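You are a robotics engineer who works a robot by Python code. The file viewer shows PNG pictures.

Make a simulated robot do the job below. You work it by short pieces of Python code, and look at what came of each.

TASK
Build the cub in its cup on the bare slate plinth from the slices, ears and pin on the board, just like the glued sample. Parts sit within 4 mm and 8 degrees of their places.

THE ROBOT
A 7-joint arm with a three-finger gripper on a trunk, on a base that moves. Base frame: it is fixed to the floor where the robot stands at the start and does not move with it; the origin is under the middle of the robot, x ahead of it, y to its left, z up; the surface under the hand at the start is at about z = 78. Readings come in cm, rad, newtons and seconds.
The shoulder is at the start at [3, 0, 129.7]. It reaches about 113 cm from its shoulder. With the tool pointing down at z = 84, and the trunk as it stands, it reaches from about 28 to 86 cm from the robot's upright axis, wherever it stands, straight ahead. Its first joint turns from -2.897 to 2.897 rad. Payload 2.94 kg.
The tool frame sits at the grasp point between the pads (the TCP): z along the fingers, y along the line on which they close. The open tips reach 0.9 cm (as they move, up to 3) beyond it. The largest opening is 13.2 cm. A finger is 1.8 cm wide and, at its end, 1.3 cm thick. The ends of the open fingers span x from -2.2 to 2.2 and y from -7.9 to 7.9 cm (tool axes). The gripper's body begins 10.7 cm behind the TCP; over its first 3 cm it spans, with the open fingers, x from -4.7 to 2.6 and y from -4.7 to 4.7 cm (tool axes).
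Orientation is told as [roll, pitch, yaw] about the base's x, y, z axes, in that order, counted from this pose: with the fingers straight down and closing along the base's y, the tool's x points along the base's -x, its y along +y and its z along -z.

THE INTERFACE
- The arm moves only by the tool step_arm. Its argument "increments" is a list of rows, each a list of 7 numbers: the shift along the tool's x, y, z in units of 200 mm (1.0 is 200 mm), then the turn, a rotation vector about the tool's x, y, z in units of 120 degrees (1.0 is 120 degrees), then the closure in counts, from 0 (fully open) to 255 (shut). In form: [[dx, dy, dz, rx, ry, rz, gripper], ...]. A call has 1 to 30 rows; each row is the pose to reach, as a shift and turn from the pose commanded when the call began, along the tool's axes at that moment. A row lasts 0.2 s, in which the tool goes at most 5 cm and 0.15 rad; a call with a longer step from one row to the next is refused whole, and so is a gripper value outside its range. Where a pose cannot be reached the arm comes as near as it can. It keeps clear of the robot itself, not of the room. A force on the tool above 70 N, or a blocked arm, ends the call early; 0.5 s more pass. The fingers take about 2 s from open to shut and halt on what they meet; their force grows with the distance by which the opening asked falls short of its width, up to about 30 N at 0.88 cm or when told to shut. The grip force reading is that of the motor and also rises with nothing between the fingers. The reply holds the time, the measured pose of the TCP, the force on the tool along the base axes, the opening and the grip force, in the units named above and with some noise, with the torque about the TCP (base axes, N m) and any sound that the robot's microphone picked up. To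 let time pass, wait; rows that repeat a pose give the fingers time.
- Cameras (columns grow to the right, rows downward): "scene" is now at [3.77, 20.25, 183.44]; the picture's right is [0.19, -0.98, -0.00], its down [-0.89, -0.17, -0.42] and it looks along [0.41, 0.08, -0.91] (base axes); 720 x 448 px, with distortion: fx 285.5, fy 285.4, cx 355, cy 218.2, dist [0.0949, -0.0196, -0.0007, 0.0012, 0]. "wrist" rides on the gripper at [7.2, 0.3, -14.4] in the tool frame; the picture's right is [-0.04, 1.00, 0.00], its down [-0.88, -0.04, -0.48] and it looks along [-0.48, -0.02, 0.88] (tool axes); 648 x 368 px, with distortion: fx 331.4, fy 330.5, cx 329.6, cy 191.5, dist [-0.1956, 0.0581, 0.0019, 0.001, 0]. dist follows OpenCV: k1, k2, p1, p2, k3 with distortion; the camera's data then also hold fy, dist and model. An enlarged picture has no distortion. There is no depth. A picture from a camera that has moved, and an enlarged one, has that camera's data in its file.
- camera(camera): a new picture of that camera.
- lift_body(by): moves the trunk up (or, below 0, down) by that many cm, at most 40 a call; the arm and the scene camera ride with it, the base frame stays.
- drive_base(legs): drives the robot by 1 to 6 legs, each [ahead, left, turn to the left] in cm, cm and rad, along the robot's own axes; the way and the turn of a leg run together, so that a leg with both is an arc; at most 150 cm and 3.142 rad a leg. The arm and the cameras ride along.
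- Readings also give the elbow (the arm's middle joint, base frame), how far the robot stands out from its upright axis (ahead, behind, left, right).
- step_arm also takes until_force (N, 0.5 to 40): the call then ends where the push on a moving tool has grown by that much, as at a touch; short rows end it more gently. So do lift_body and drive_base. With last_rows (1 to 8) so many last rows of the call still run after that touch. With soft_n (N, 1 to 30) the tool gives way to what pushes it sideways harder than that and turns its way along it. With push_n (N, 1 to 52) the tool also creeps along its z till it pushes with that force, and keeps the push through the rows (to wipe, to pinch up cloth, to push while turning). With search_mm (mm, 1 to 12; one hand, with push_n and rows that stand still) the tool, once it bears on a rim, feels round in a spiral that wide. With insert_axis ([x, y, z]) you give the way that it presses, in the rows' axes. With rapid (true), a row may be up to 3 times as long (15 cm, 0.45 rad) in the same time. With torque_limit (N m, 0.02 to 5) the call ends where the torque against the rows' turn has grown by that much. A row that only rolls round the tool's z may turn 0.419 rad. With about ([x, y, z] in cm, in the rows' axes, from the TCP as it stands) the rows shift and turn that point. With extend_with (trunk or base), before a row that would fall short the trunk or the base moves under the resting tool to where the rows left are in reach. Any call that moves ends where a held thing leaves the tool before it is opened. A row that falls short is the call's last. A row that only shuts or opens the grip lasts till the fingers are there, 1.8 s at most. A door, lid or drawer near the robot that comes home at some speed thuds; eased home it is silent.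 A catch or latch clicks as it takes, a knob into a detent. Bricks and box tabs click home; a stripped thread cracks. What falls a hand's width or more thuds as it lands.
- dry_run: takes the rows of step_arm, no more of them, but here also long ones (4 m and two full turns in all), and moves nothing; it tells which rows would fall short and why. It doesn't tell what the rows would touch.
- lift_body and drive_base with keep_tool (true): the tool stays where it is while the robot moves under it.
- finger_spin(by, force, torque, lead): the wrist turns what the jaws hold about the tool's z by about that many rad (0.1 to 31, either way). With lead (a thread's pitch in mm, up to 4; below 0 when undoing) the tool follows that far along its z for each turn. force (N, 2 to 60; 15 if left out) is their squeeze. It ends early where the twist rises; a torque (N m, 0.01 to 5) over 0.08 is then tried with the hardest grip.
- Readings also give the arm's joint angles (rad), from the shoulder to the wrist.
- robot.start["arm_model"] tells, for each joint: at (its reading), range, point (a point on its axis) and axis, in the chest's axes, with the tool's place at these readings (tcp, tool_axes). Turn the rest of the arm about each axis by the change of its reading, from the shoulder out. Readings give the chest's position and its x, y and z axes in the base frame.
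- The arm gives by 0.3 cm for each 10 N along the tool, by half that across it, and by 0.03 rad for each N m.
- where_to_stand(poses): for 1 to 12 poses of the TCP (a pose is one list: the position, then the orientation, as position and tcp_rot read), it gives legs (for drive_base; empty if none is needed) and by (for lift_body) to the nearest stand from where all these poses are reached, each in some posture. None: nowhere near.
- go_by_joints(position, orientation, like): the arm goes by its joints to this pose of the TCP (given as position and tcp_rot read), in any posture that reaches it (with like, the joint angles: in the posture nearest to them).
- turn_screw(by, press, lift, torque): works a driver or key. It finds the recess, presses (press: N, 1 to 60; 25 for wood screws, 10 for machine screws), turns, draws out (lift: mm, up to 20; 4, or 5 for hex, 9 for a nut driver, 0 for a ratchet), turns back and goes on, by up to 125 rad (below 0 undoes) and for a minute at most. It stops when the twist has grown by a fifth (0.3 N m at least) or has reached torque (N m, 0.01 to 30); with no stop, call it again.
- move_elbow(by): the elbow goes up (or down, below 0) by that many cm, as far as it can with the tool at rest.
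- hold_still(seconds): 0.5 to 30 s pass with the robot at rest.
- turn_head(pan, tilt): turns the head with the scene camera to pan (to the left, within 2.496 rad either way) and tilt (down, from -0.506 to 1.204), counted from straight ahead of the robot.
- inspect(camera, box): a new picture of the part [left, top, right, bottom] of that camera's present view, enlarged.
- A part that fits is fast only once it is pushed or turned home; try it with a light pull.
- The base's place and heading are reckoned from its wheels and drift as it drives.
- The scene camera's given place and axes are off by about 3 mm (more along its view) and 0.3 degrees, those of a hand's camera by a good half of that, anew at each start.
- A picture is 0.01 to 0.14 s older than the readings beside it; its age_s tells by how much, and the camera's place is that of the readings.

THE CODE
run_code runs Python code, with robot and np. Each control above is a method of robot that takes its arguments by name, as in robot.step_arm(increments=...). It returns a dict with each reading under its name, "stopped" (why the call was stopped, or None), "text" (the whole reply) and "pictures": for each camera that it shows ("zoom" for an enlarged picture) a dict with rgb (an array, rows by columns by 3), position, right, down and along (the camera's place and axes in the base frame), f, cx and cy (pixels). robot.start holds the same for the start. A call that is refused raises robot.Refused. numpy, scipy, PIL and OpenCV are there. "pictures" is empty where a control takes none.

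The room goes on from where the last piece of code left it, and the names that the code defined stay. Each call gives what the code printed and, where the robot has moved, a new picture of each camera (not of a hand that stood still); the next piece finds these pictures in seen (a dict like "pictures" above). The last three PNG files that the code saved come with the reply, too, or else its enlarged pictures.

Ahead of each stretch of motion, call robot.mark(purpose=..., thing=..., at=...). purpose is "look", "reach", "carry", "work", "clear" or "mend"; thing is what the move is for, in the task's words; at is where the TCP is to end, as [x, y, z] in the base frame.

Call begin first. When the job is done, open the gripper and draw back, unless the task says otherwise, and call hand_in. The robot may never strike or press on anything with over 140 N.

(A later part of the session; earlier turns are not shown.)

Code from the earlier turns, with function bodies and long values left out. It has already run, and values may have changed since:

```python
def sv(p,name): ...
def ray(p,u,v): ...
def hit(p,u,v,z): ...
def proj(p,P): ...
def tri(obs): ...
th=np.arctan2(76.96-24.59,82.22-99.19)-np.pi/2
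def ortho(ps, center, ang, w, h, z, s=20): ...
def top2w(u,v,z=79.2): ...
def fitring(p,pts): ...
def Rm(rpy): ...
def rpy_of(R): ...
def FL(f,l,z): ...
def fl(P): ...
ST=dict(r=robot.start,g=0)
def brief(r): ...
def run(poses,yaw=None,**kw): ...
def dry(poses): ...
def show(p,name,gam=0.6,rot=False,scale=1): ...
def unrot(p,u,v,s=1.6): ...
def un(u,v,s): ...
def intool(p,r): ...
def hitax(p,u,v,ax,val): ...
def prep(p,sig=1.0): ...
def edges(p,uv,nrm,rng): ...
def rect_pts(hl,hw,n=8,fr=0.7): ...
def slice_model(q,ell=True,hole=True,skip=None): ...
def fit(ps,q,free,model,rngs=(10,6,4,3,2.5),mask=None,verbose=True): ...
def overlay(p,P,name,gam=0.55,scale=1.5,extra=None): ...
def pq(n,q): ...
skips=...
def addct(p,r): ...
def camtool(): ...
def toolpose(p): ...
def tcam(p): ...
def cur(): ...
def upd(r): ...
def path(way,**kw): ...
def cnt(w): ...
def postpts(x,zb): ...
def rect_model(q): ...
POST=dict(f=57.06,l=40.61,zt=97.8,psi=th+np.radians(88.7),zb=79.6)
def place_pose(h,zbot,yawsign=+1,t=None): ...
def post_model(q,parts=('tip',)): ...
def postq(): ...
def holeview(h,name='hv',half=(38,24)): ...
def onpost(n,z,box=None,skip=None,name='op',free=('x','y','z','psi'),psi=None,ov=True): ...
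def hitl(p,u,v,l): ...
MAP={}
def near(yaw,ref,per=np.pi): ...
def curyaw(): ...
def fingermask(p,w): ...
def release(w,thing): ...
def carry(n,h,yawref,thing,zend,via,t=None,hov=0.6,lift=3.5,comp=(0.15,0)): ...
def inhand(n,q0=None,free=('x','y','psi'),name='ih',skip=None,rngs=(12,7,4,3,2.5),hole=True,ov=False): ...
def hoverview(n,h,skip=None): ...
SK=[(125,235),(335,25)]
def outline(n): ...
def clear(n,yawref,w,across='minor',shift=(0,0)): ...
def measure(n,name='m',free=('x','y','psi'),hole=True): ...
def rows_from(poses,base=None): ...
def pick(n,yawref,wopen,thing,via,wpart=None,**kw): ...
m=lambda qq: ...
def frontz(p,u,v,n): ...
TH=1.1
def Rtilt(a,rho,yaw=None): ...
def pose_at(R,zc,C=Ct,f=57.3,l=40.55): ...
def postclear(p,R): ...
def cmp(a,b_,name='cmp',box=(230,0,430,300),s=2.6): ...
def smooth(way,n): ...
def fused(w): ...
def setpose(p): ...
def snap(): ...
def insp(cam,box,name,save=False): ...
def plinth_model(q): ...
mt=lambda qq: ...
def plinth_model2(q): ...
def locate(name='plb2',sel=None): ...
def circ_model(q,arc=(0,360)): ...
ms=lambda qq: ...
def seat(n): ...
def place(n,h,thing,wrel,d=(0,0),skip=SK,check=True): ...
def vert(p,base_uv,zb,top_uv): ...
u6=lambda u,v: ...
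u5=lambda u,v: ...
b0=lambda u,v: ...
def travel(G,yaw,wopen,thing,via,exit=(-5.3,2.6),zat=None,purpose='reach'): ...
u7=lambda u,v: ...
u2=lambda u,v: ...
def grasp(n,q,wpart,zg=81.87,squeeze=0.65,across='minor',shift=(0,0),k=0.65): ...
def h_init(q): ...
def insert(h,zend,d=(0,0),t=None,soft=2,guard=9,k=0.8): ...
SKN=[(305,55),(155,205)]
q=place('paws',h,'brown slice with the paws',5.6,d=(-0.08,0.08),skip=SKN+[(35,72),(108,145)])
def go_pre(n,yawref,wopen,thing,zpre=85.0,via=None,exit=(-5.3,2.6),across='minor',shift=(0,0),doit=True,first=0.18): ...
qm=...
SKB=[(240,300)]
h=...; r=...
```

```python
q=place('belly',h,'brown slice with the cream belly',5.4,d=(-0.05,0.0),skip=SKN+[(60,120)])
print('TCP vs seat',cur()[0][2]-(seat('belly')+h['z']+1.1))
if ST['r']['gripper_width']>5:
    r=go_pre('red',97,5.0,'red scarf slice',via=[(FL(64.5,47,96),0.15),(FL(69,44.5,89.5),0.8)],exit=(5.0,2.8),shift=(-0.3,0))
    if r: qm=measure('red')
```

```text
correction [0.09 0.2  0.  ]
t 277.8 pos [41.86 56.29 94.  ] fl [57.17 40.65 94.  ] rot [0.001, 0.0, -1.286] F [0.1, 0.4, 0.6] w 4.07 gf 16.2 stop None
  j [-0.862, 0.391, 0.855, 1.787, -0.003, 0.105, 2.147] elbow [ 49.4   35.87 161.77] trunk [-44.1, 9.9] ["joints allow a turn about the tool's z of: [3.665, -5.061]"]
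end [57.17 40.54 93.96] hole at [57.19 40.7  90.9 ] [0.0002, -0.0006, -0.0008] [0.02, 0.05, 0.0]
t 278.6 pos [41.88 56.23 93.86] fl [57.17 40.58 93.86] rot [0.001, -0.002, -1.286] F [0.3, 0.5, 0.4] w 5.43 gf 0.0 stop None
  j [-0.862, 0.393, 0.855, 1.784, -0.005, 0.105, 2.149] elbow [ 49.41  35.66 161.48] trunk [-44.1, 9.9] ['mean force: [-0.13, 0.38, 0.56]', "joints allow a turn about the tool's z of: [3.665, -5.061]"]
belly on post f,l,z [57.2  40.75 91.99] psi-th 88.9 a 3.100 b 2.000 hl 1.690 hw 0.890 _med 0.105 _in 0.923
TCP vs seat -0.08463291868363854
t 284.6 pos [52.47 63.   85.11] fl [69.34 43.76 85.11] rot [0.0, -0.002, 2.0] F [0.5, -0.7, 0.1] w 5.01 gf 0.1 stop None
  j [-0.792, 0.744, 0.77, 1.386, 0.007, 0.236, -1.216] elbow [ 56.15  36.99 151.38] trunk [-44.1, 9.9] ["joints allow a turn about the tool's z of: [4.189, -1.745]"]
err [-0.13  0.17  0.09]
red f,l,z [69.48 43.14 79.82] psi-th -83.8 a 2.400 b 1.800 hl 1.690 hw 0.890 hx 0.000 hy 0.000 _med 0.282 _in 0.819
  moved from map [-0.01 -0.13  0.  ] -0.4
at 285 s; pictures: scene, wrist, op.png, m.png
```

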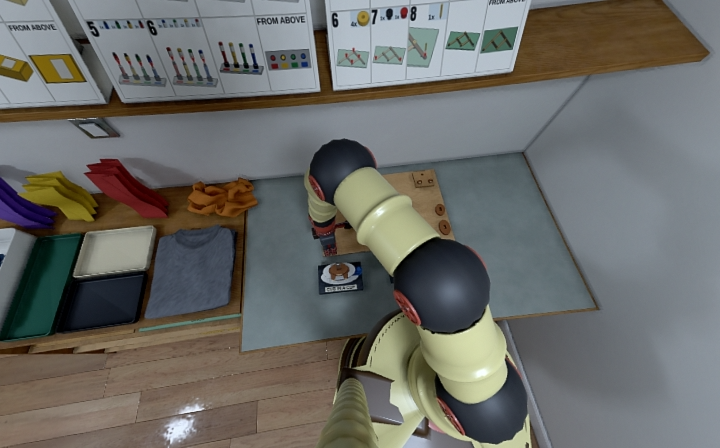

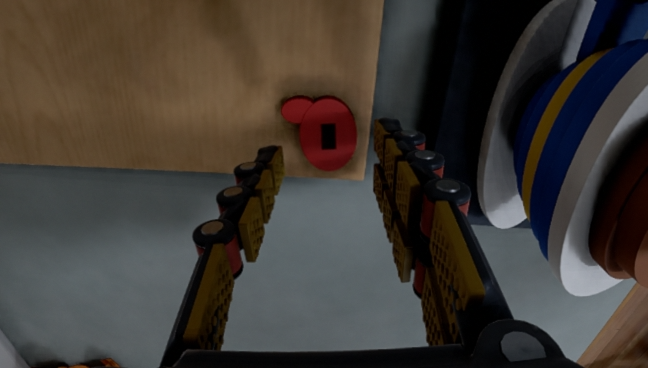

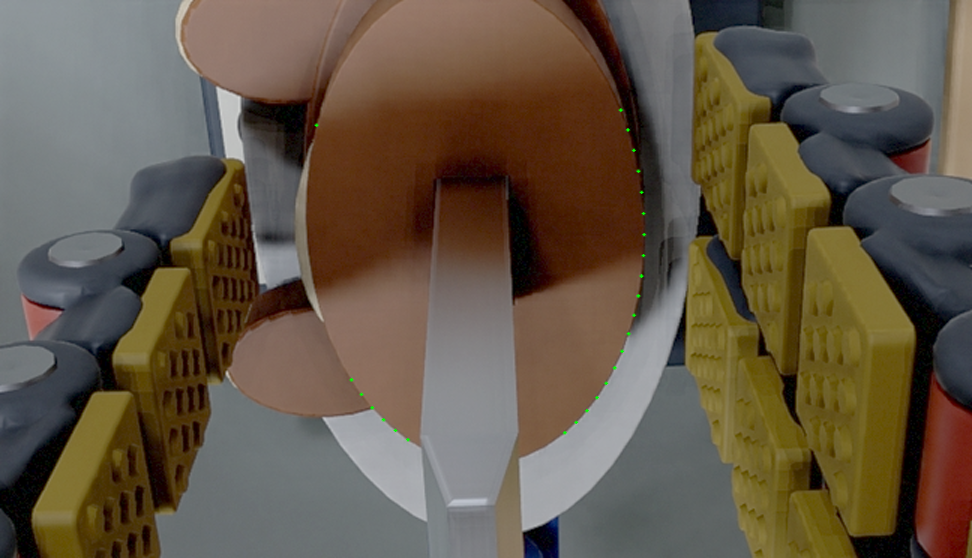

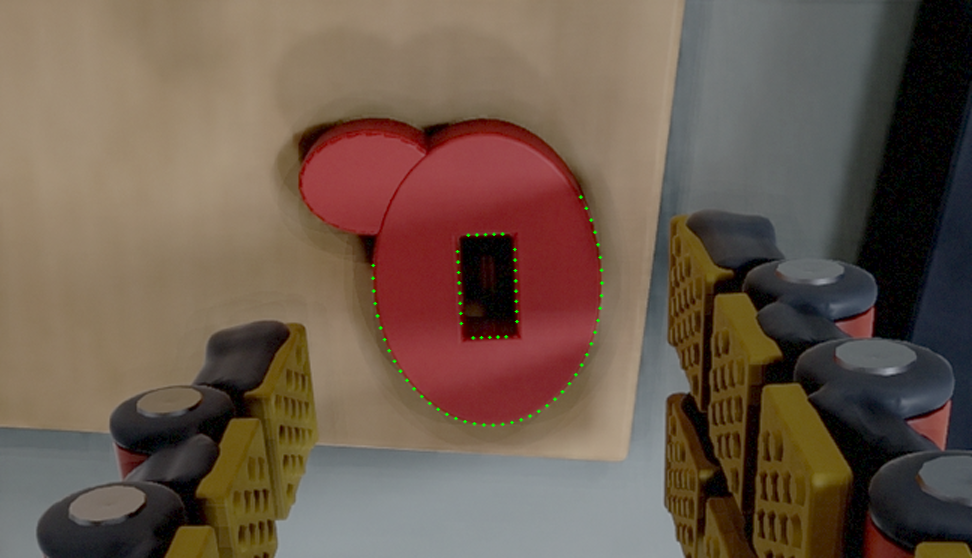

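```python
SKR=[(280,340)]
if grasp('red',qm,3.6,shift=(-0.36,0),k=0.6):
    h,p=inhand('red',q0=h_init(qm),skip=SKR)
    r=carry('red',h,-90,'red scarf slice',seat('red')+3.1,via=[(FL(69,43,95),0.45)],comp=(0.05,0),hov=0.7)
    if r: h=hoverview('red',h,skip=SKR)
```

```text
t 287.4 pos [52.62 62.7  81.69] fl [69.39 43.43 81.69] rot [0.004, 0.001, 1.987] F [-0.2, 0.2, 0.7] w 3.55 gf 16.4 stop None
  j [-0.787, 0.82, 0.771, 1.328, 0.005, 0.218, -1.211] elbow [ 57.21  37.55 148.12] trunk [-44.1, 9.9] ["joints allow a turn about the tool's z of: [4.189, -1.745]"]
err [-0.06 -0.03 -0.16]
in hand red x 0.369 y -0.067 z 1.900 _med 0.417 _in 0.786 psi -1.87
t 293.7 pos [ 42.24  55.99 101.73] fl [ 57.44  40.24 101.73] rot [-0.002, -0.001, -1.309] F [0.9, 0.6, -0.3] w 3.55 gf 16.3 stop None
  j [-0.848, 0.201, 0.815, 1.878, 0.0, 0.244, 2.154] elbow [ 45.01  32.48 167.85] trunk [-44.1, 9.9] ["joints allow a turn about the tool's z of: [0.873, -5.061]"]
err [ 0.12 -0.11 -0.01] [-0.0017, -0.0016, 0.0033]
in hand red x 0.365 y -0.056 z 1.900 _med 0.435 _in 0.800 psi -1.28
at 294 s; pictures: scene, wrist, ih.png, hv.png
```

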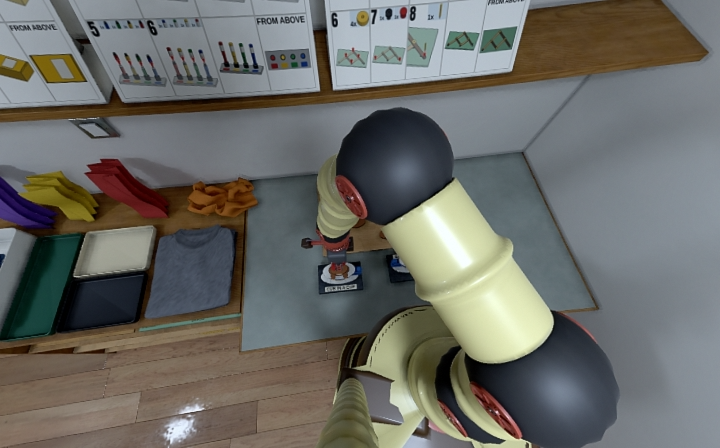

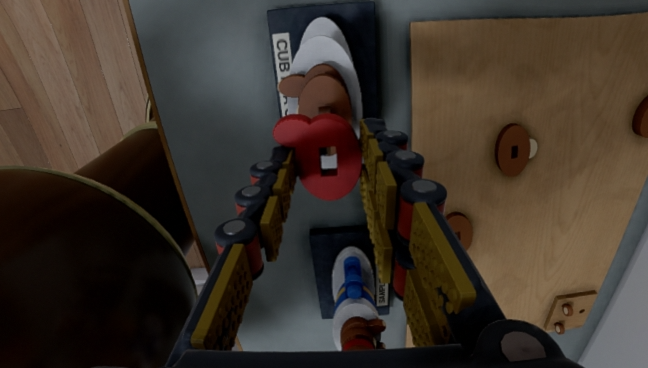

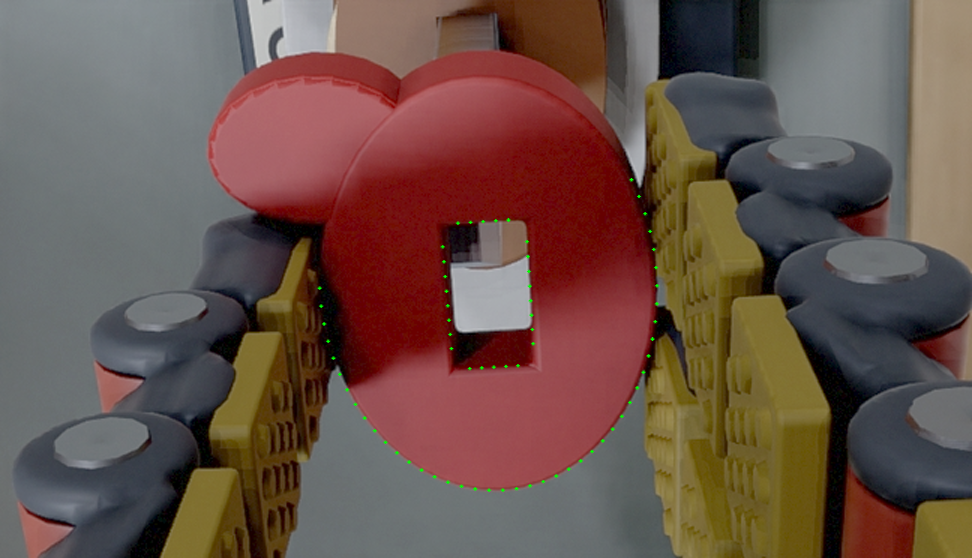

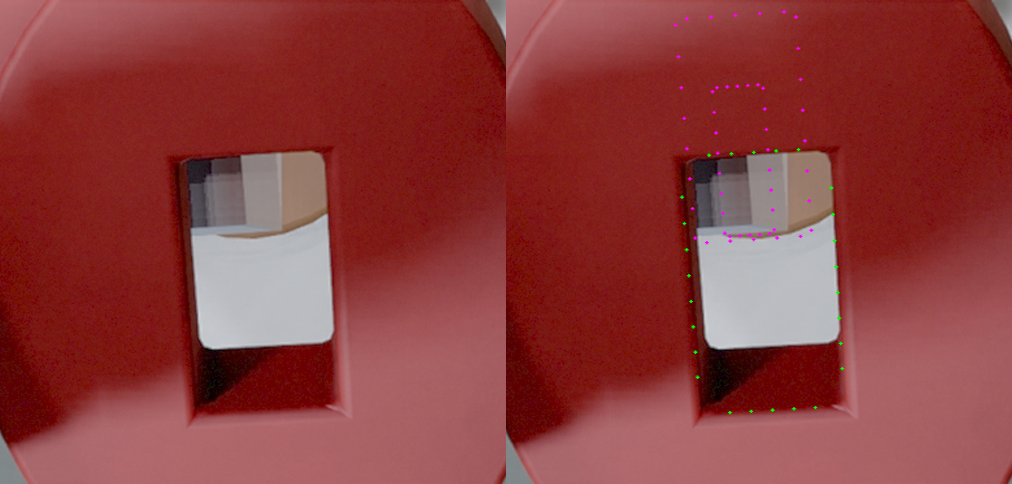

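```python
q=place('red',h,'red scarf slice',4.9,d=(-0.16,0.06),skip=SKN+[(20,80)])
print('TCP vs seat',cur()[0][2]-(seat('red')+h['z']+1.1))
if ST['r']['gripper_width']>4.5:
    r=go_pre('brS',-11,5.5,'small brown chin slice',via=[(FL(68,27,96),0.2),(FL(79,3,89),0.85)],exit=(-5.0,3.0),first=0.05)
    if r: qm=measure('brS')
```

```text
correction [-0.29  0.17  0.  ]
t 295.4 pos [ 41.96  56.25 100.69] fl [ 57.26  40.58 100.69] rot [-0.007, 0.001, -1.31] F [-3.4, 0.9, -0.7] w 3.55 gf 16.2 stop stopped in row 7: the force on the tool changed by as much as was asked; the commanded pose now lies on the row's line, as far along as the tool got
  j [-0.852, 0.225, 0.826, 1.864, 0.028, 0.227, 2.131] elbow [ 45.32  32.87 167.  ] trunk [-44.1, 9.9] ["joints allow a turn about the tool's z of: [0.873, -5.061]", "stopped in row 7: the force on the tool changed by as much as was asked; the commanded pose now lies on the row's line, as far along as the tool got"]
end [ 57.26  40.44 100.68] hole at [57.2  40.82 97.68] [-0.0067, 0.0017, -0.0073] [0.01, 0.09, 0.04]
TCP vs seat 5.727024821312909
at 295 s; pictures: scene, wrist
```

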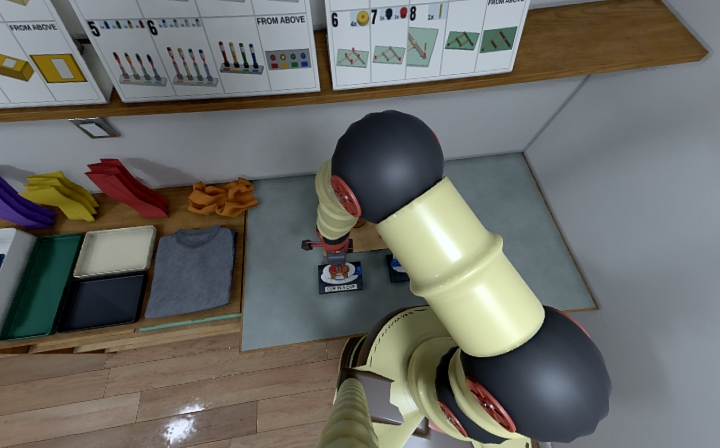

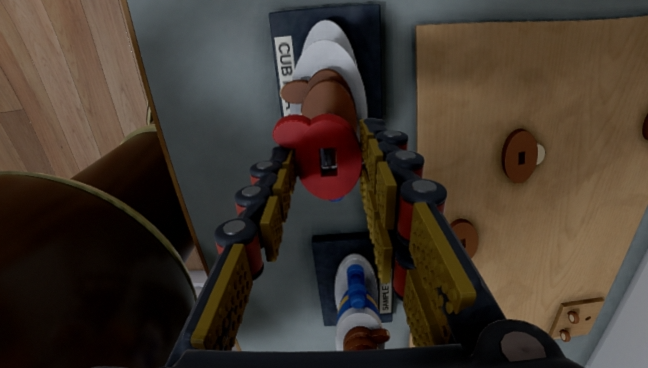

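```python
h=hoverview('red',h,skip=SKR); print(fl(cur()[0]), fl(np.array(ST['r']['wrist_force'])))
```

```text
in hand red x 0.394 y -0.057 z 1.900 _med 0.227 _in 0.725 psi -1.56
[ 57.26  40.44 100.68] [-2.96  1.9  -0.7 ]
at 295 s; pictures: ih.png, hv.png
```

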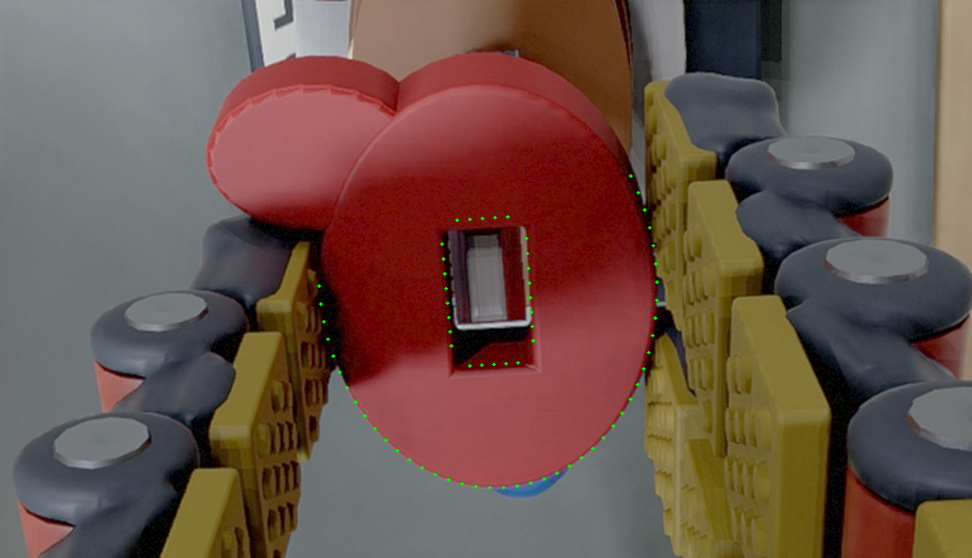

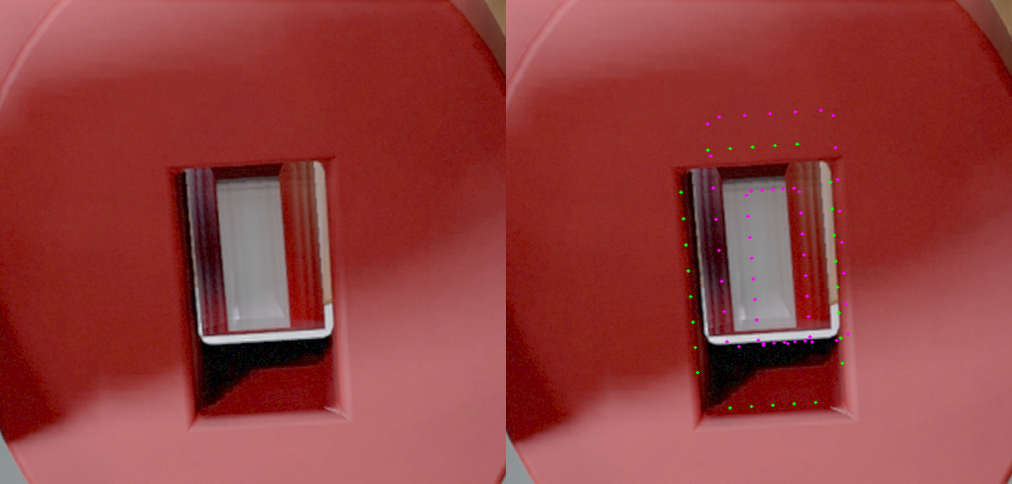

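```python
P,R=cur(); g=ST['g']; zend=seat('red')+1.95+1.1; D=P[2]-zend; d=FL(-0.07,0.05,0)
dz=[0.05,0.25,0.5,0.8,1.15,1.55]+list(np.linspace(2.1,D-0.5,6))+[D-0.25,D-0.08,D]
r=run([(P+d-[0,0,x],R,g) for x in dz],until_force=9,soft_n=1.5); print(fl(cur()[0]),zend)
h2,p=inhand('red',q0=h,skip=SKR,ov=True)
```

```text
t 299.0 pos [41.83 56.13 95.1 ] fl [57.1 40.5 95.1] rot [-0.004, 0.003, -1.31] F [0.0, 1.7, 0.9] w 3.55 gf 16.3 stop None
  j [-0.855, 0.346, 0.878, 1.78, 0.028, 0.136, 2.133] elbow [ 48.43  35.34 162.55] trunk [-44.1, 9.9] ["joints allow a turn about the tool's z of: [0.873, -5.061]"]
[57.12 40.44 95.11] 94.99999999999999
in hand red x 0.343 y -0.062 z 1.900 _med 1.082 _in 0.540 psi -3.86
at 299 s; pictures: scene, wrist, ih.png
```

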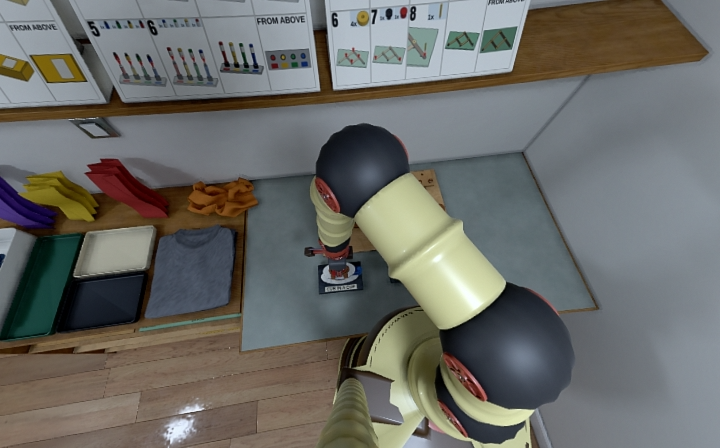

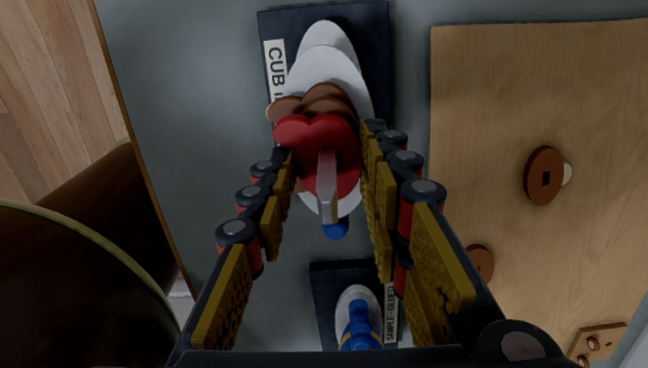

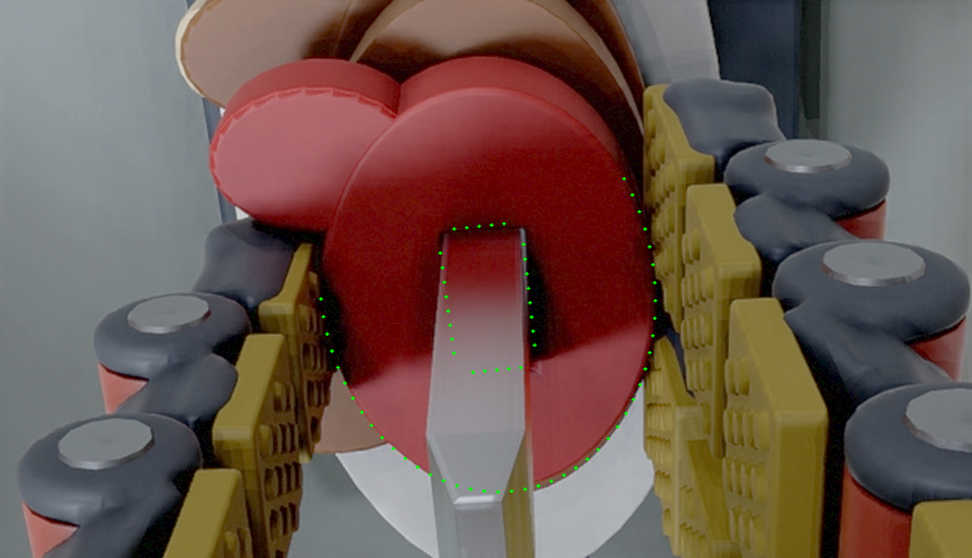

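```python
Wa=ST['w']
release(4.9,'red scarf slice')
q,p=onpost('red',seat('red')+1.1,skip=SKN+[(20,80)])
cmp(Wa,ST['w'],box=(255,90,405,240),s=3.6)
```

```text
t 299.9 pos [41.93 56.11 95.04] fl [57.18 40.45 95.04] rot [-0.005, 0.001, -1.31] F [-0.3, -1.1, 0.2] w 4.98 gf 0.0 stop None
  j [-0.853, 0.346, 0.878, 1.78, 0.026, 0.136, 2.135] elbow [ 48.48  35.28 162.24] trunk [-44.1, 9.9] ['mean force: [-0.05, 0.48, 0.89]', "joints allow a turn about the tool's z of: [0.873, -5.061]"]
red on post f,l,z [57.15 40.85 93.32] psi-th 88.8 a 2.400 b 1.800 hl 1.690 hw 0.890 _med 0.484 _in 0.727
at 300 s; pictures: scene, wrist, op.png, cmp.png
```

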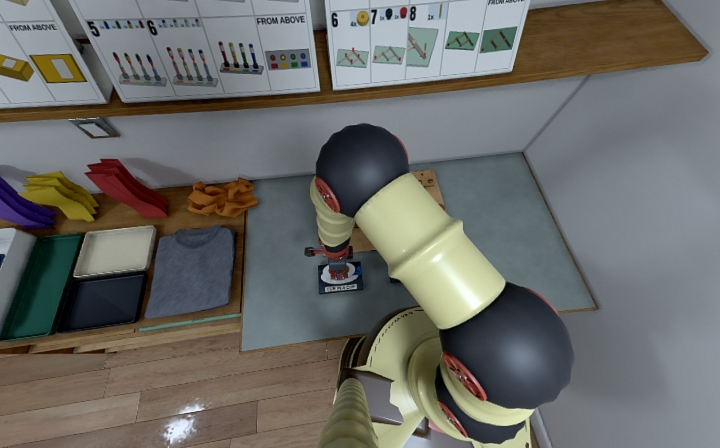

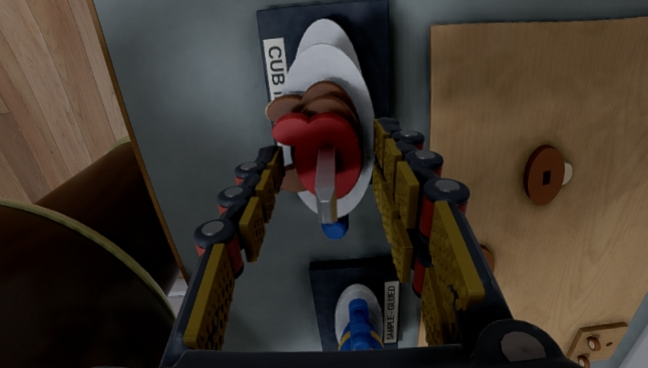

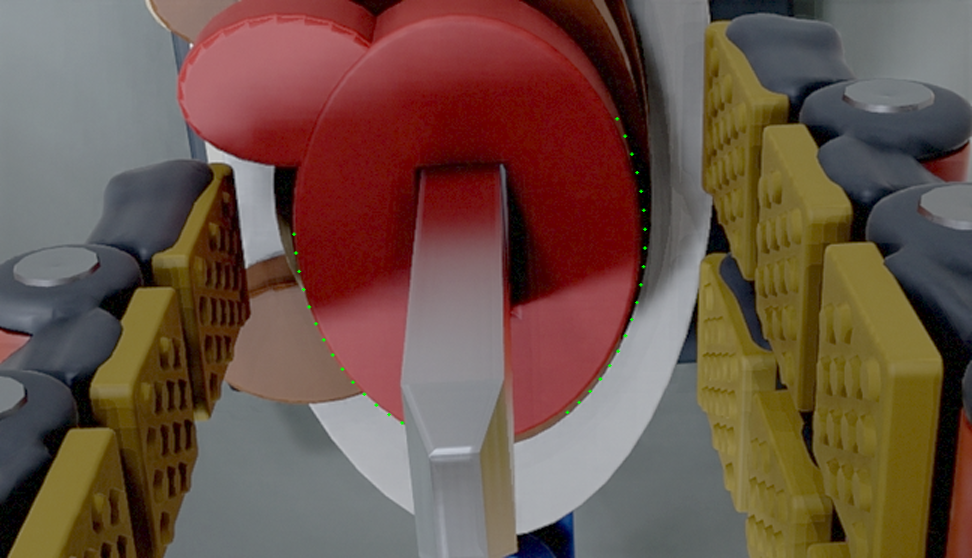

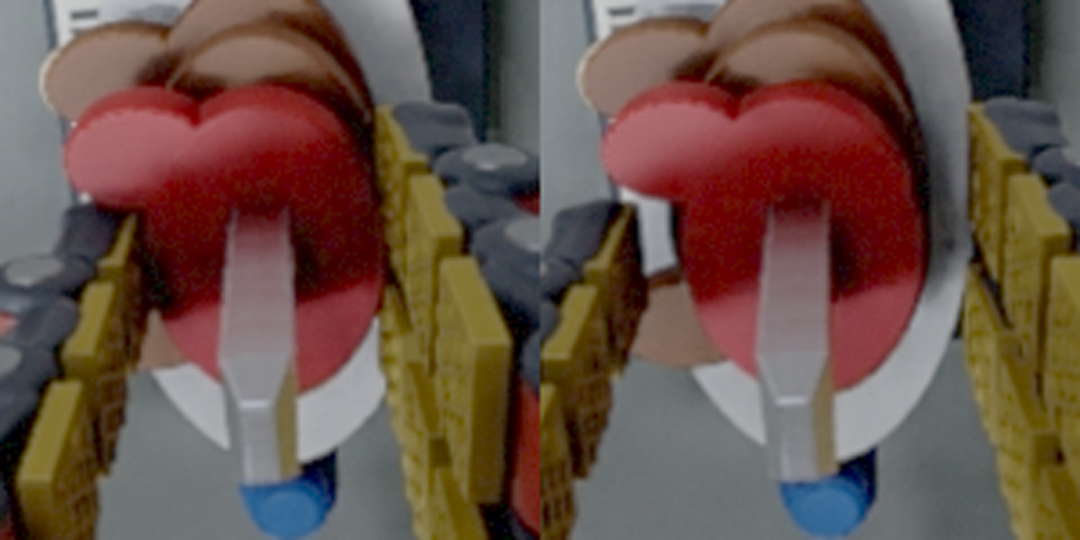

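```python
def insert(h,zend,d=(0,0),t=None,soft=1.5,guard=9,k=0.9):
    t=TH if t is None else t
    P,R=cur(); g=ST['g']; yaw=near(POST['psi']+h['psi'],ST['py'],np.pi/2); Rt=Rm([0,0,yaw])
    T=FL(POST['f']+d[0],POST['l']+d[1],0)-Rt@np.array([h['x'],h['y'],0]); print('correction',fl(np.r_[(T-P)[:2],0])); T=P+k*(T-P)
    z0=P[2]; gap=max(0.2,z0-h['z']-t-POST['zt']); D=z0-zend
    dz=[0.3*gap,0.8*gap]+[gap+x for x in (0.12,0.32,0.52,0.75,1.1)]
    dz=[x for x in dz if x<D-0.55]
    n=max(1,int(np.ceil((D-0.45-dz[-1])/0.6))); dz+=list(np.linspace(dz[-1],D-0.45,n+1)[1:])+[D-0.22,D-0.07,D]
    poses=[(np.r_[T[:2],z0-x],Rt,g) for x in dz]
    r=run(poses,yaw,until_force=guard,soft_n=soft); Pn,Rn=cur()
    print('end',fl(Pn),'hole at',fl(Pn+Rn@[h['x'],h['y'],h['z']+t]),(rpy_of(Rn)-[0,0,near(yaw,rpy_of(Rn)[2],2*np.pi)]).round(4).tolist(),r['wrist_torque'])
    return r
qm=pick('brS',-11,5.5,'small brown chin slice',via=[(FL(68,27,96),0.2),(FL(79,3,89),0.85)],exit=(-5.0,3.0),first=0.0)
if qm:
    h,p=inhand('brS',q0=h_init(qm))
    r=carry('brS',h,-90,'small brown chin slice',seat('brS')+3.1,via=[(FL(75,16,95),0.5)],comp=(0.0,0.05),hov=0.7)
    if r: h=hoverview('brS',h)
```

```text
t 304.5 pos [79.32 20.18 85.07] fl [81.68 -5.25 85.07] rot [0.001, -0.006, 0.124] F [-0.3, -0.4, -0.4] w 5.51 gf 0.1 stop None
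  j [0.087, 0.944, 0.613, 1.103, 0.01, 0.469, -0.222] elbow [ 59.99   3.67 146.98] trunk [-44.1, 9.9] ["joints allow a turn about the tool's z of: [3.142, -2.793]"]
err [0.26 0.18 0.08]
brS f,l,z [81.47 -5.34 79.82] psi-th -10.2 a 2.700 b 2.000 hl 1.690 hw 0.890 hx 0.000 hy 0.000 _med 0.374 _in 0.833
  moved from map [-0.06  0.15  0.  ] 0.6
t 307.6 pos [79.33 20.11 81.74] fl [81.67 -5.32 81.74] rot [0.002, 0.006, 0.14] F [-0.3, -0.6, -0.2] w 3.93 gf 14.7 stop None
  j [0.087, 1.021, 0.602, 1.049, 0.002, 0.468, -0.232] elbow [ 60.62   3.49 144.01] trunk [-44.1, 9.9] ["joints allow a turn about the tool's z of: [3.142, -2.793]"]
err [ 0.21 -0.15 -0.11]
in hand brS x 0.116 y -0.031 z 1.937 _med 0.840 _in 0.720 psi 1.86
t 311.7 pos [ 41.82  56.26 101.76] fl [ 57.13  40.63 101.76] rot [0.002, 0.001, -1.246] F [0.0, 0.2, -0.2] w 3.93 gf 14.2 stop None
  j [-0.864, 0.188, 0.833, 1.871, -0.007, 0.241, 2.112] elbow [ 44.34  33.02 167.67] trunk [-44.1, 9.9] ["joints allow a turn about the tool's z of: [0.873, -5.061]"]
err [-0.13  0.05 -0.05] [0.0026, 0.0016, 0.0015]
in hand brS x 0.116 y -0.053 z 1.937 _med 0.447 _in 0.697 psi 0.38
at 312 s; pictures: scene, wrist, m.png, ih.png, hv.png
```

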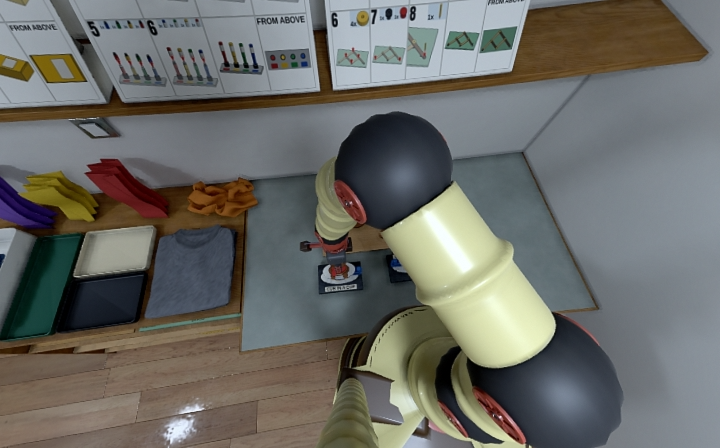

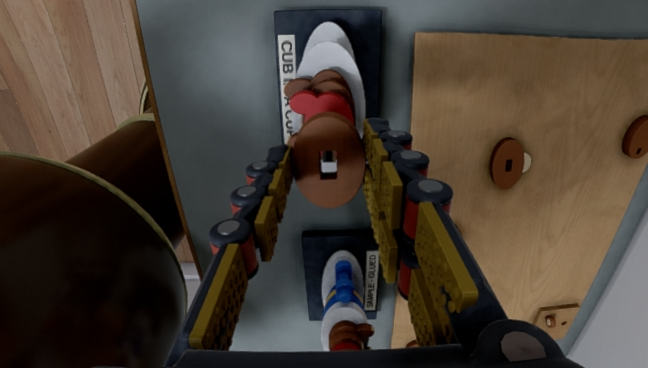

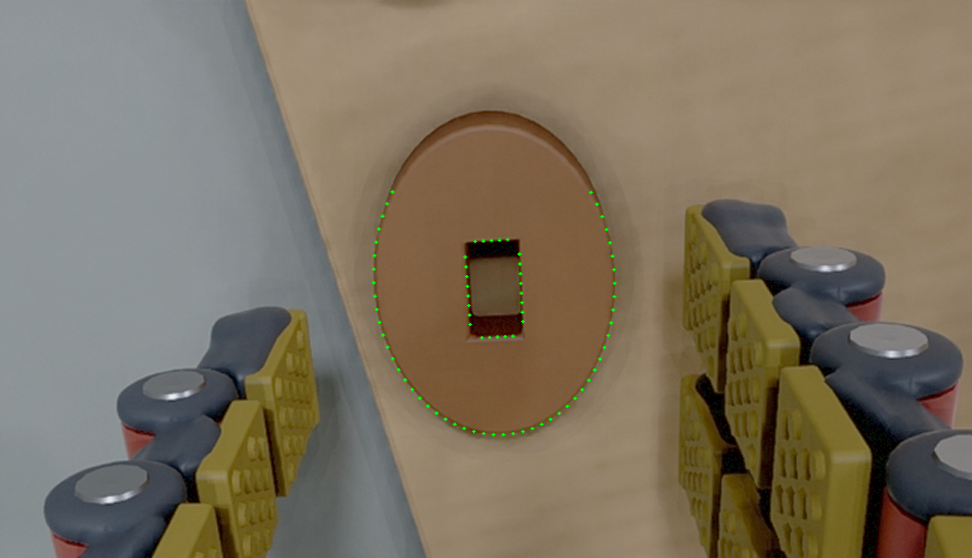

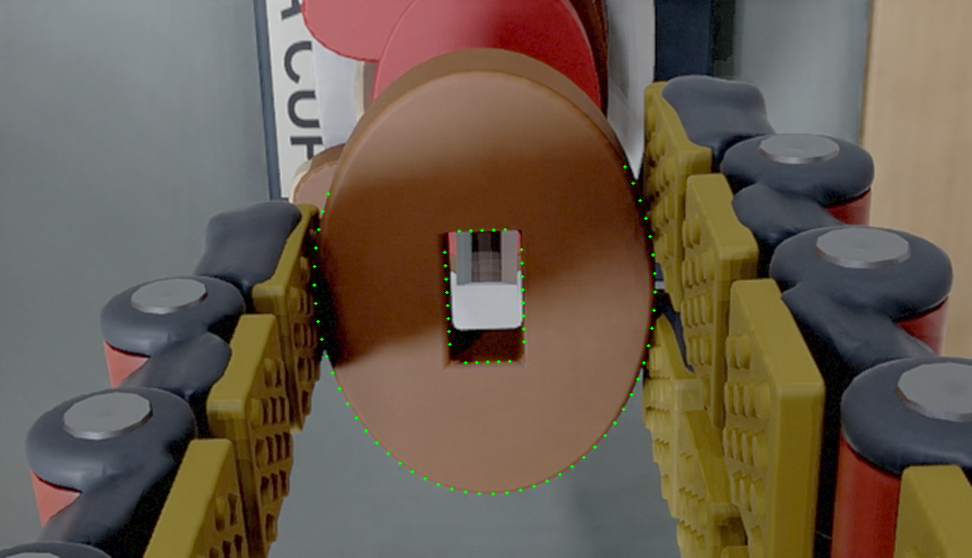

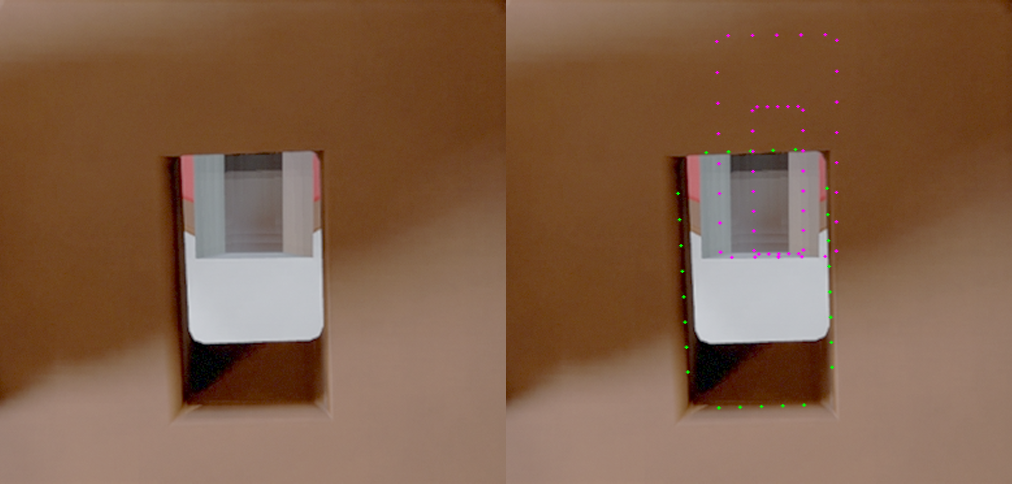

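```python
h['psi']=np.radians(0.1)
q=place('brS',h,'small brown chin slice',5.4,d=(-0.12,0.01),skip=SKN)
print('TCP vs seat',cur()[0][2]-(seat('brS')+h['z']+1.1))
if ST['r']['gripper_width']>5:
    r=go_pre('muzzle',-83,7.3,'brown slice with the muzzle',via=[(FL(66,33.5,97),0.4),(FL(77.5,31.5,89.5),0.9)],exit=(-4.8,3.0),shift=(0,0.62),first=0.1)
    if r: qm=measure('muzzle')
```

```text
correction [ 0.02 -0.04  0.  ]
t 315.3 pos [41.92 56.32 96.12] fl [57.24 40.66 96.12] rot [0.0, 0.0, -1.278] F [-0.6, 0.2, 0.7] w 3.93 gf 14.6 stop None
  j [-0.862, 0.312, 0.887, 1.785, -0.002, 0.154, 2.138] elbow [ 47.36  34.89 163.1 ] trunk [-44.1, 9.9] ["joints allow a turn about the tool's z of: [0.873, -6.283]"]
end [57.24 40.56 96.09] hole at [57.19 40.67 93.05] [-0.0004, -0.0001, 0.0002] [0.0, 0.04, -0.05]
t 316.7 pos [41.82 56.34 96.08] fl [57.15 40.7  96.08] rot [-0.002, -0.002, -1.278] F [-0.2, -0.4, -0.7] w 5.46 gf 0.0 stop None
  j [-0.862, 0.312, 0.887, 1.785, -0.002, 0.154, 2.14] elbow [ 47.36  34.89 163.1 ] trunk [-44.1, 9.9] ['mean force: [-0.05, 0.14, 0.4]', "joints allow a turn about the tool's z of: [0.873, -6.283]"]
brS on post f,l,z [57.17 40.72 94.12] psi-th 88.2 a 2.700 b 2.000 hl 1.690 hw 0.890 _med 0.145 _in 0.921
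TCP vs seat -0.04302075846652542
t 319.4 pos [66.95 54.33 85.17] fl [80.44 31.05 85.17] rot [0.002, -0.004, -1.134] F [-0.1, -0.6, 0.0] w 7.27 gf 0.0 stop None
  j [-0.513, 0.833, 0.707, 1.225, -0.014, 0.37, 1.658] elbow [ 60.78  27.27 149.3 ] trunk [-44.1, 9.9] ["joints allow a turn about the tool's z of: [1.222, -4.538]"]
err [ 0.04 -0.22  0.18]
muzzle f,l,z [79.54 31.25 79.82] psi-th -82.5 a 3.500 b 2.200 hl 1.690 hw 0.890 hx 0.000 hy 0.000 _med 0.238 _in 1.000
  moved from map [-0.2   0.11  0.  ] 0.2
at 319 s; pictures: scene, wrist, op.png, m.png
```

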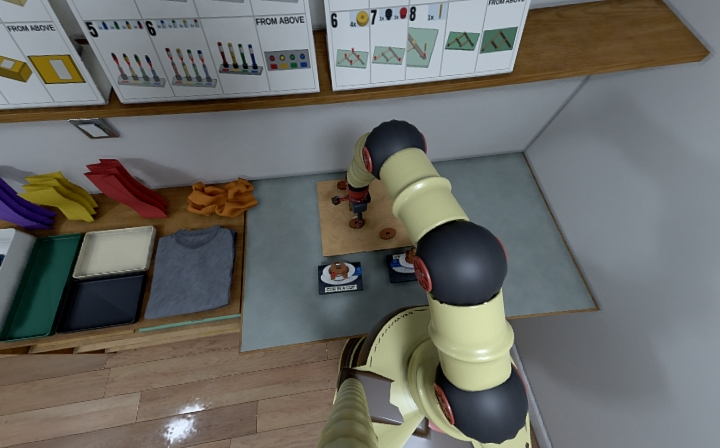

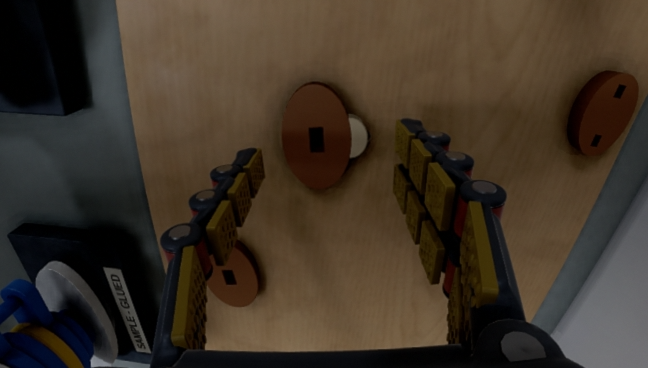

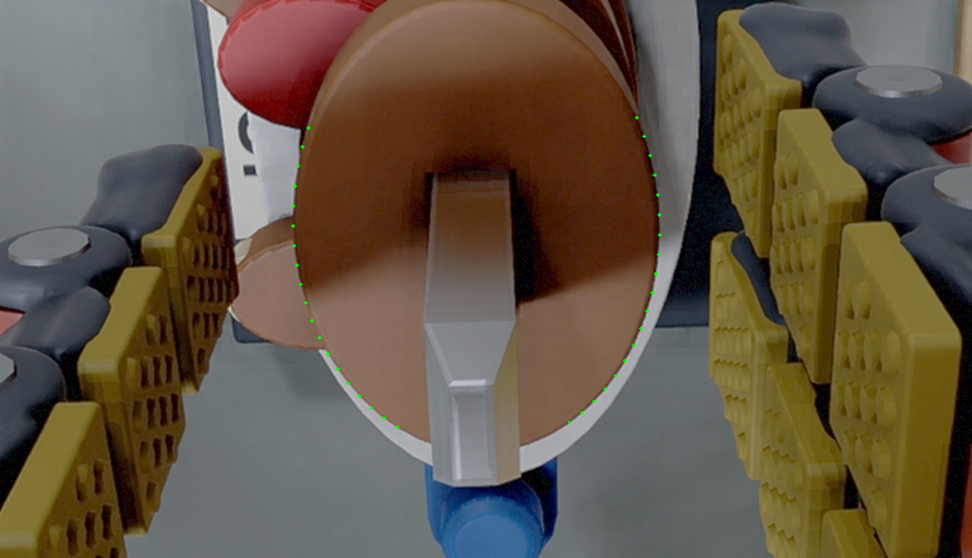

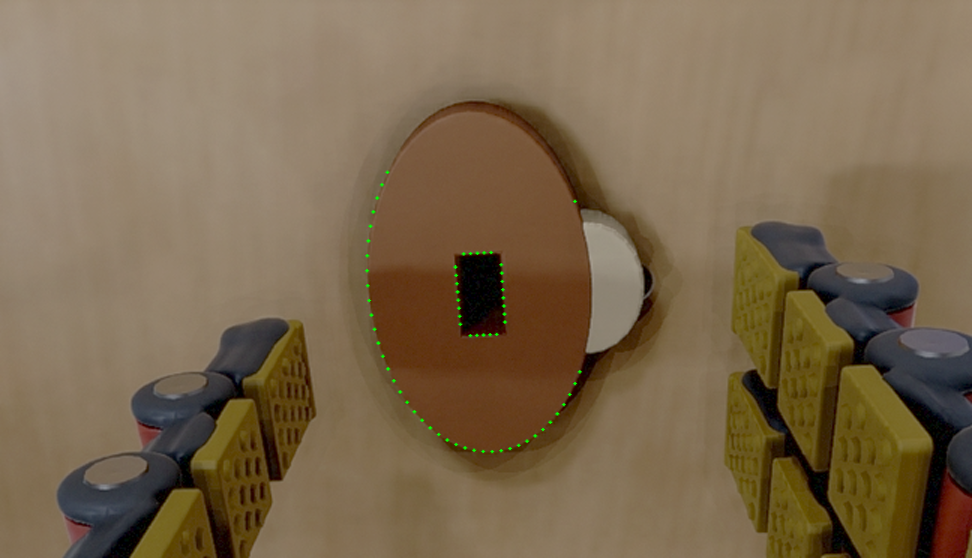

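```python
insp('wrist',[555,60,648,165],'crown3')
SKM=[(60,120)]
if grasp('muzzle',qm,5.45,shift=(0,0.5),k=0.75,squeeze=0.75):
    h,p=inhand('muzzle',q0=dict(h_init(qm),y=-0.57),skip=SKM)
    r=carry('muzzle',h,90,'brown slice with the muzzle',seat('muzzle')+3.1,via=[(FL(74,33.5,94.5),0.45)],comp=(0.08,-0.05),hov=0.7)
    if r: h=hoverview('muzzle',h,skip=SKM)
```

```text
t 322.3 pos [66.57 54.62 81.64] fl [80.17 31.44 81.64] rot [0.001, 0.001, -1.126] F [0.5, -0.1, -0.7] w 5.31 gf 15.5 stop None
  j [-0.515, 0.908, 0.707, 1.175, 0.005, 0.346, 1.632] elbow [ 61.76  27.77 146.57] trunk [-44.1, 9.9] ["joints allow a turn about the tool's z of: [1.396, -4.538]"]
err [ 0.1   0.   -0.17]
in hand muzzle x 0.054 y -0.544 z 1.900 _med 0.307 _in 0.889 psi 0.37
t 328.1 pos [ 41.6   56.18 101.66] fl [ 56.89  40.62 101.66] rot [0.005, -0.002, 1.868] F [-1.1, -0.5, 0.2] w 5.31 gf 15.5 stop None
  j [-0.862, 0.182, 0.846, 1.864, 0.021, 0.246, -1.03] elbow [ 44.15  32.93 167.94] trunk [-44.1, 9.9] ["joints allow a turn about the tool's z of: [4.014, -1.92]"]
err [ 0.2  -0.09 -0.09] [0.004, -0.0022, -0.0006]
in hand muzzle x 0.049 y -0.519 z 1.900 _med 0.404 _in 0.875 psi 0.98
at 328 s; pictures: scene, wrist, ih.png, hv.png
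```

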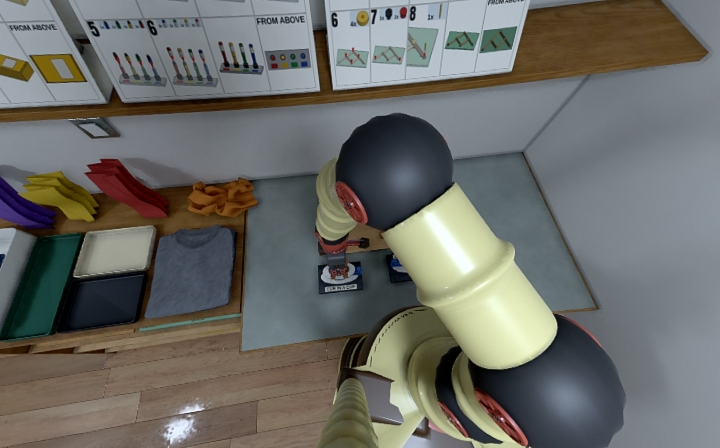

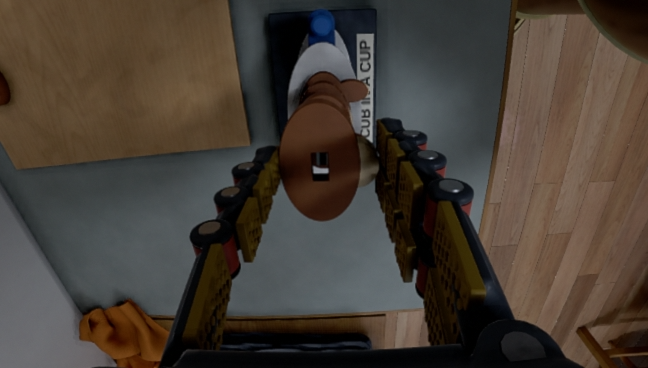

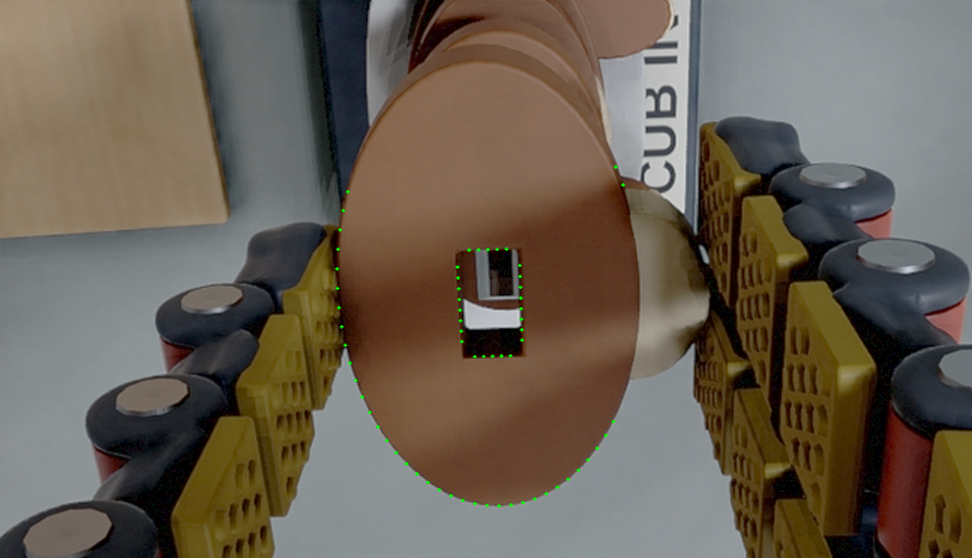

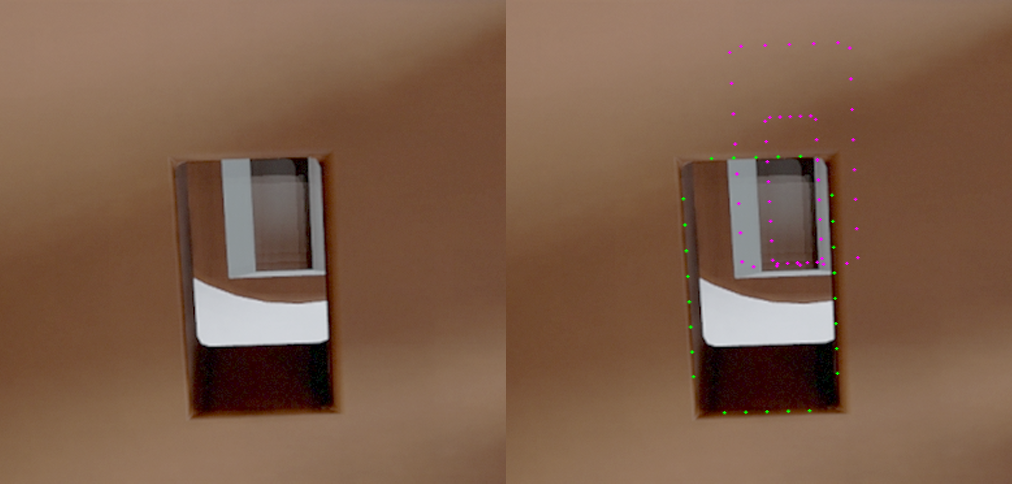

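```python
h['psi']=np.radians(0.45)
q=place('muzzle',h,'brown slice with the muzzle',6.9,d=(0.05,0.04),skip=SK+[(60,120)])
print('TCP vs seat',cur()[0][2]-(seat('muzzle')+h['z']+1.1))
if ST['r']['gripper_width']>6.5:
    qm=pick('eyes',100,6.3,'brown slice with the eyes',via=[(FL(66,30.5,98),0.35),(FL(73,21,89.5),0.9)],exit=(-4.8,3.0),first=0.1)
    if qm:
        h,p=inhand('eyes',q0=h_init(qm))
        r=carry('eyes',h,90,'brown slice with the eyes',seat('eyes')+3.1,via=[(FL(71.5,25,96),0.5)],comp=(0.0,0.0),hov=0.7)
        if r: h=hoverview('eyes',h)
```

```text
correction [-0.13  0.12  0.  ]
t 331.4 pos [41.46 56.15 97.24] fl [56.75 40.64 97.24] rot [-0.002, 0.001, 1.875] F [-0.2, -0.1, 0.1] w 5.31 gf 15.3 stop None
  j [-0.869, 0.274, 0.894, 1.803, -0.009, 0.164, -1.0] elbow [ 47.01  34.65 164.13] trunk [-44.1, 9.9] ["joints allow a turn about the tool's z of: [4.014, -1.92]"]
end [56.75 40.63 97.22] hole at [57.28 40.58 94.22] [-0.0024, 0.0001, 0.0053] [0.03, -0.02, -0.02]
t 332.4 pos [41.49 56.15 97.27] fl [56.78 40.63 97.27] rot [-0.002, 0.003, 1.875] F [0.4, -0.7, 0.1] w 6.91 gf 0.0 stop None
  j [-0.869, 0.274, 0.892, 1.803, -0.009, 0.168, -1.0] elbow [ 46.92  34.66 164.45] trunk [-44.1, 9.9] ['mean force: [-0.01, 0.22, 0.06]', "joints allow a turn about the tool's z of: [4.014, -1.92]"]
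muzzle on post f,l,z [57.32 40.63 95.2 ] psi-th 89.1 a 3.500 b 2.200 hl 1.690 hw 0.890 _med 0.134 _in 0.963
TCP vs seat 0.1006703256960435
t 335.3 pos [63.63 40.51 84.91] fl [73.02 18.92 84.91] rot [0.003, 0.0, 2.054] F [1.1, -1.1, -0.3] w 6.42 gf 0.1 stop None
  j [-0.3, 0.698, 0.833, 1.395, -0.009, 0.211, -1.749] elbow [ 59.89  19.07 151.54] trunk [-44.1, 9.9] ["joints allow a turn about the tool's z of: [4.712, -1.222]"]
err [-0.29  0.03 -0.05]
eyes f,l,z [73.29 18.91 79.82] psi-th -80.9 a 3.600 b 2.300 hl 1.690 hw 0.890 hx 0.000 hy 0.000 _med 0.294 _in 0.910
  moved from map [-0.03  0.03  0.  ] -0.8
t 337.9 pos [63.93 40.72 81.81] fl [73.37 19.03 81.81] rot [-0.004, -0.002, 2.045] F [0.2, 0.9, -0.2] w 4.55 gf 16.5 stop None
  j [-0.298, 0.777, 0.833, 1.337, 0.017, 0.187, -1.766] elbow [ 60.59  19.11 148.58] trunk [-44.1, 9.9] ["joints allow a turn about the tool's z of: [4.712, -1.222]"]
err [ 0.07  0.09 -0.08]
in hand eyes x 0.072 y -0.056 z 1.968 _med 0.361 _in 0.800 psi -0.22
t 341.0 pos [ 42.15  56.28 101.92] fl [ 57.45  40.55 101.92] rot [0.002, -0.002, 1.862] F [-0.4, 0.0, 0.5] w 4.55 gf 16.5 stop None
  j [-0.855, 0.18, 0.846, 1.855, 0.009, 0.257, -1.019] elbow [ 44.4   32.88 167.89] trunk [-44.1, 9.9] ["joints allow a turn about the tool's z of: [4.014, -1.92]"]
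err [ 0.23 -0.16  0.09] [0.0018, -0.0015, 0.0039]
in hand eyes x 0.082 y -0.055 z 1.968 _med 0.495 _in 0.720 psi -0.04
at 341 s; pictures: scene, wrist, m.png, ih.png, hv.png
```

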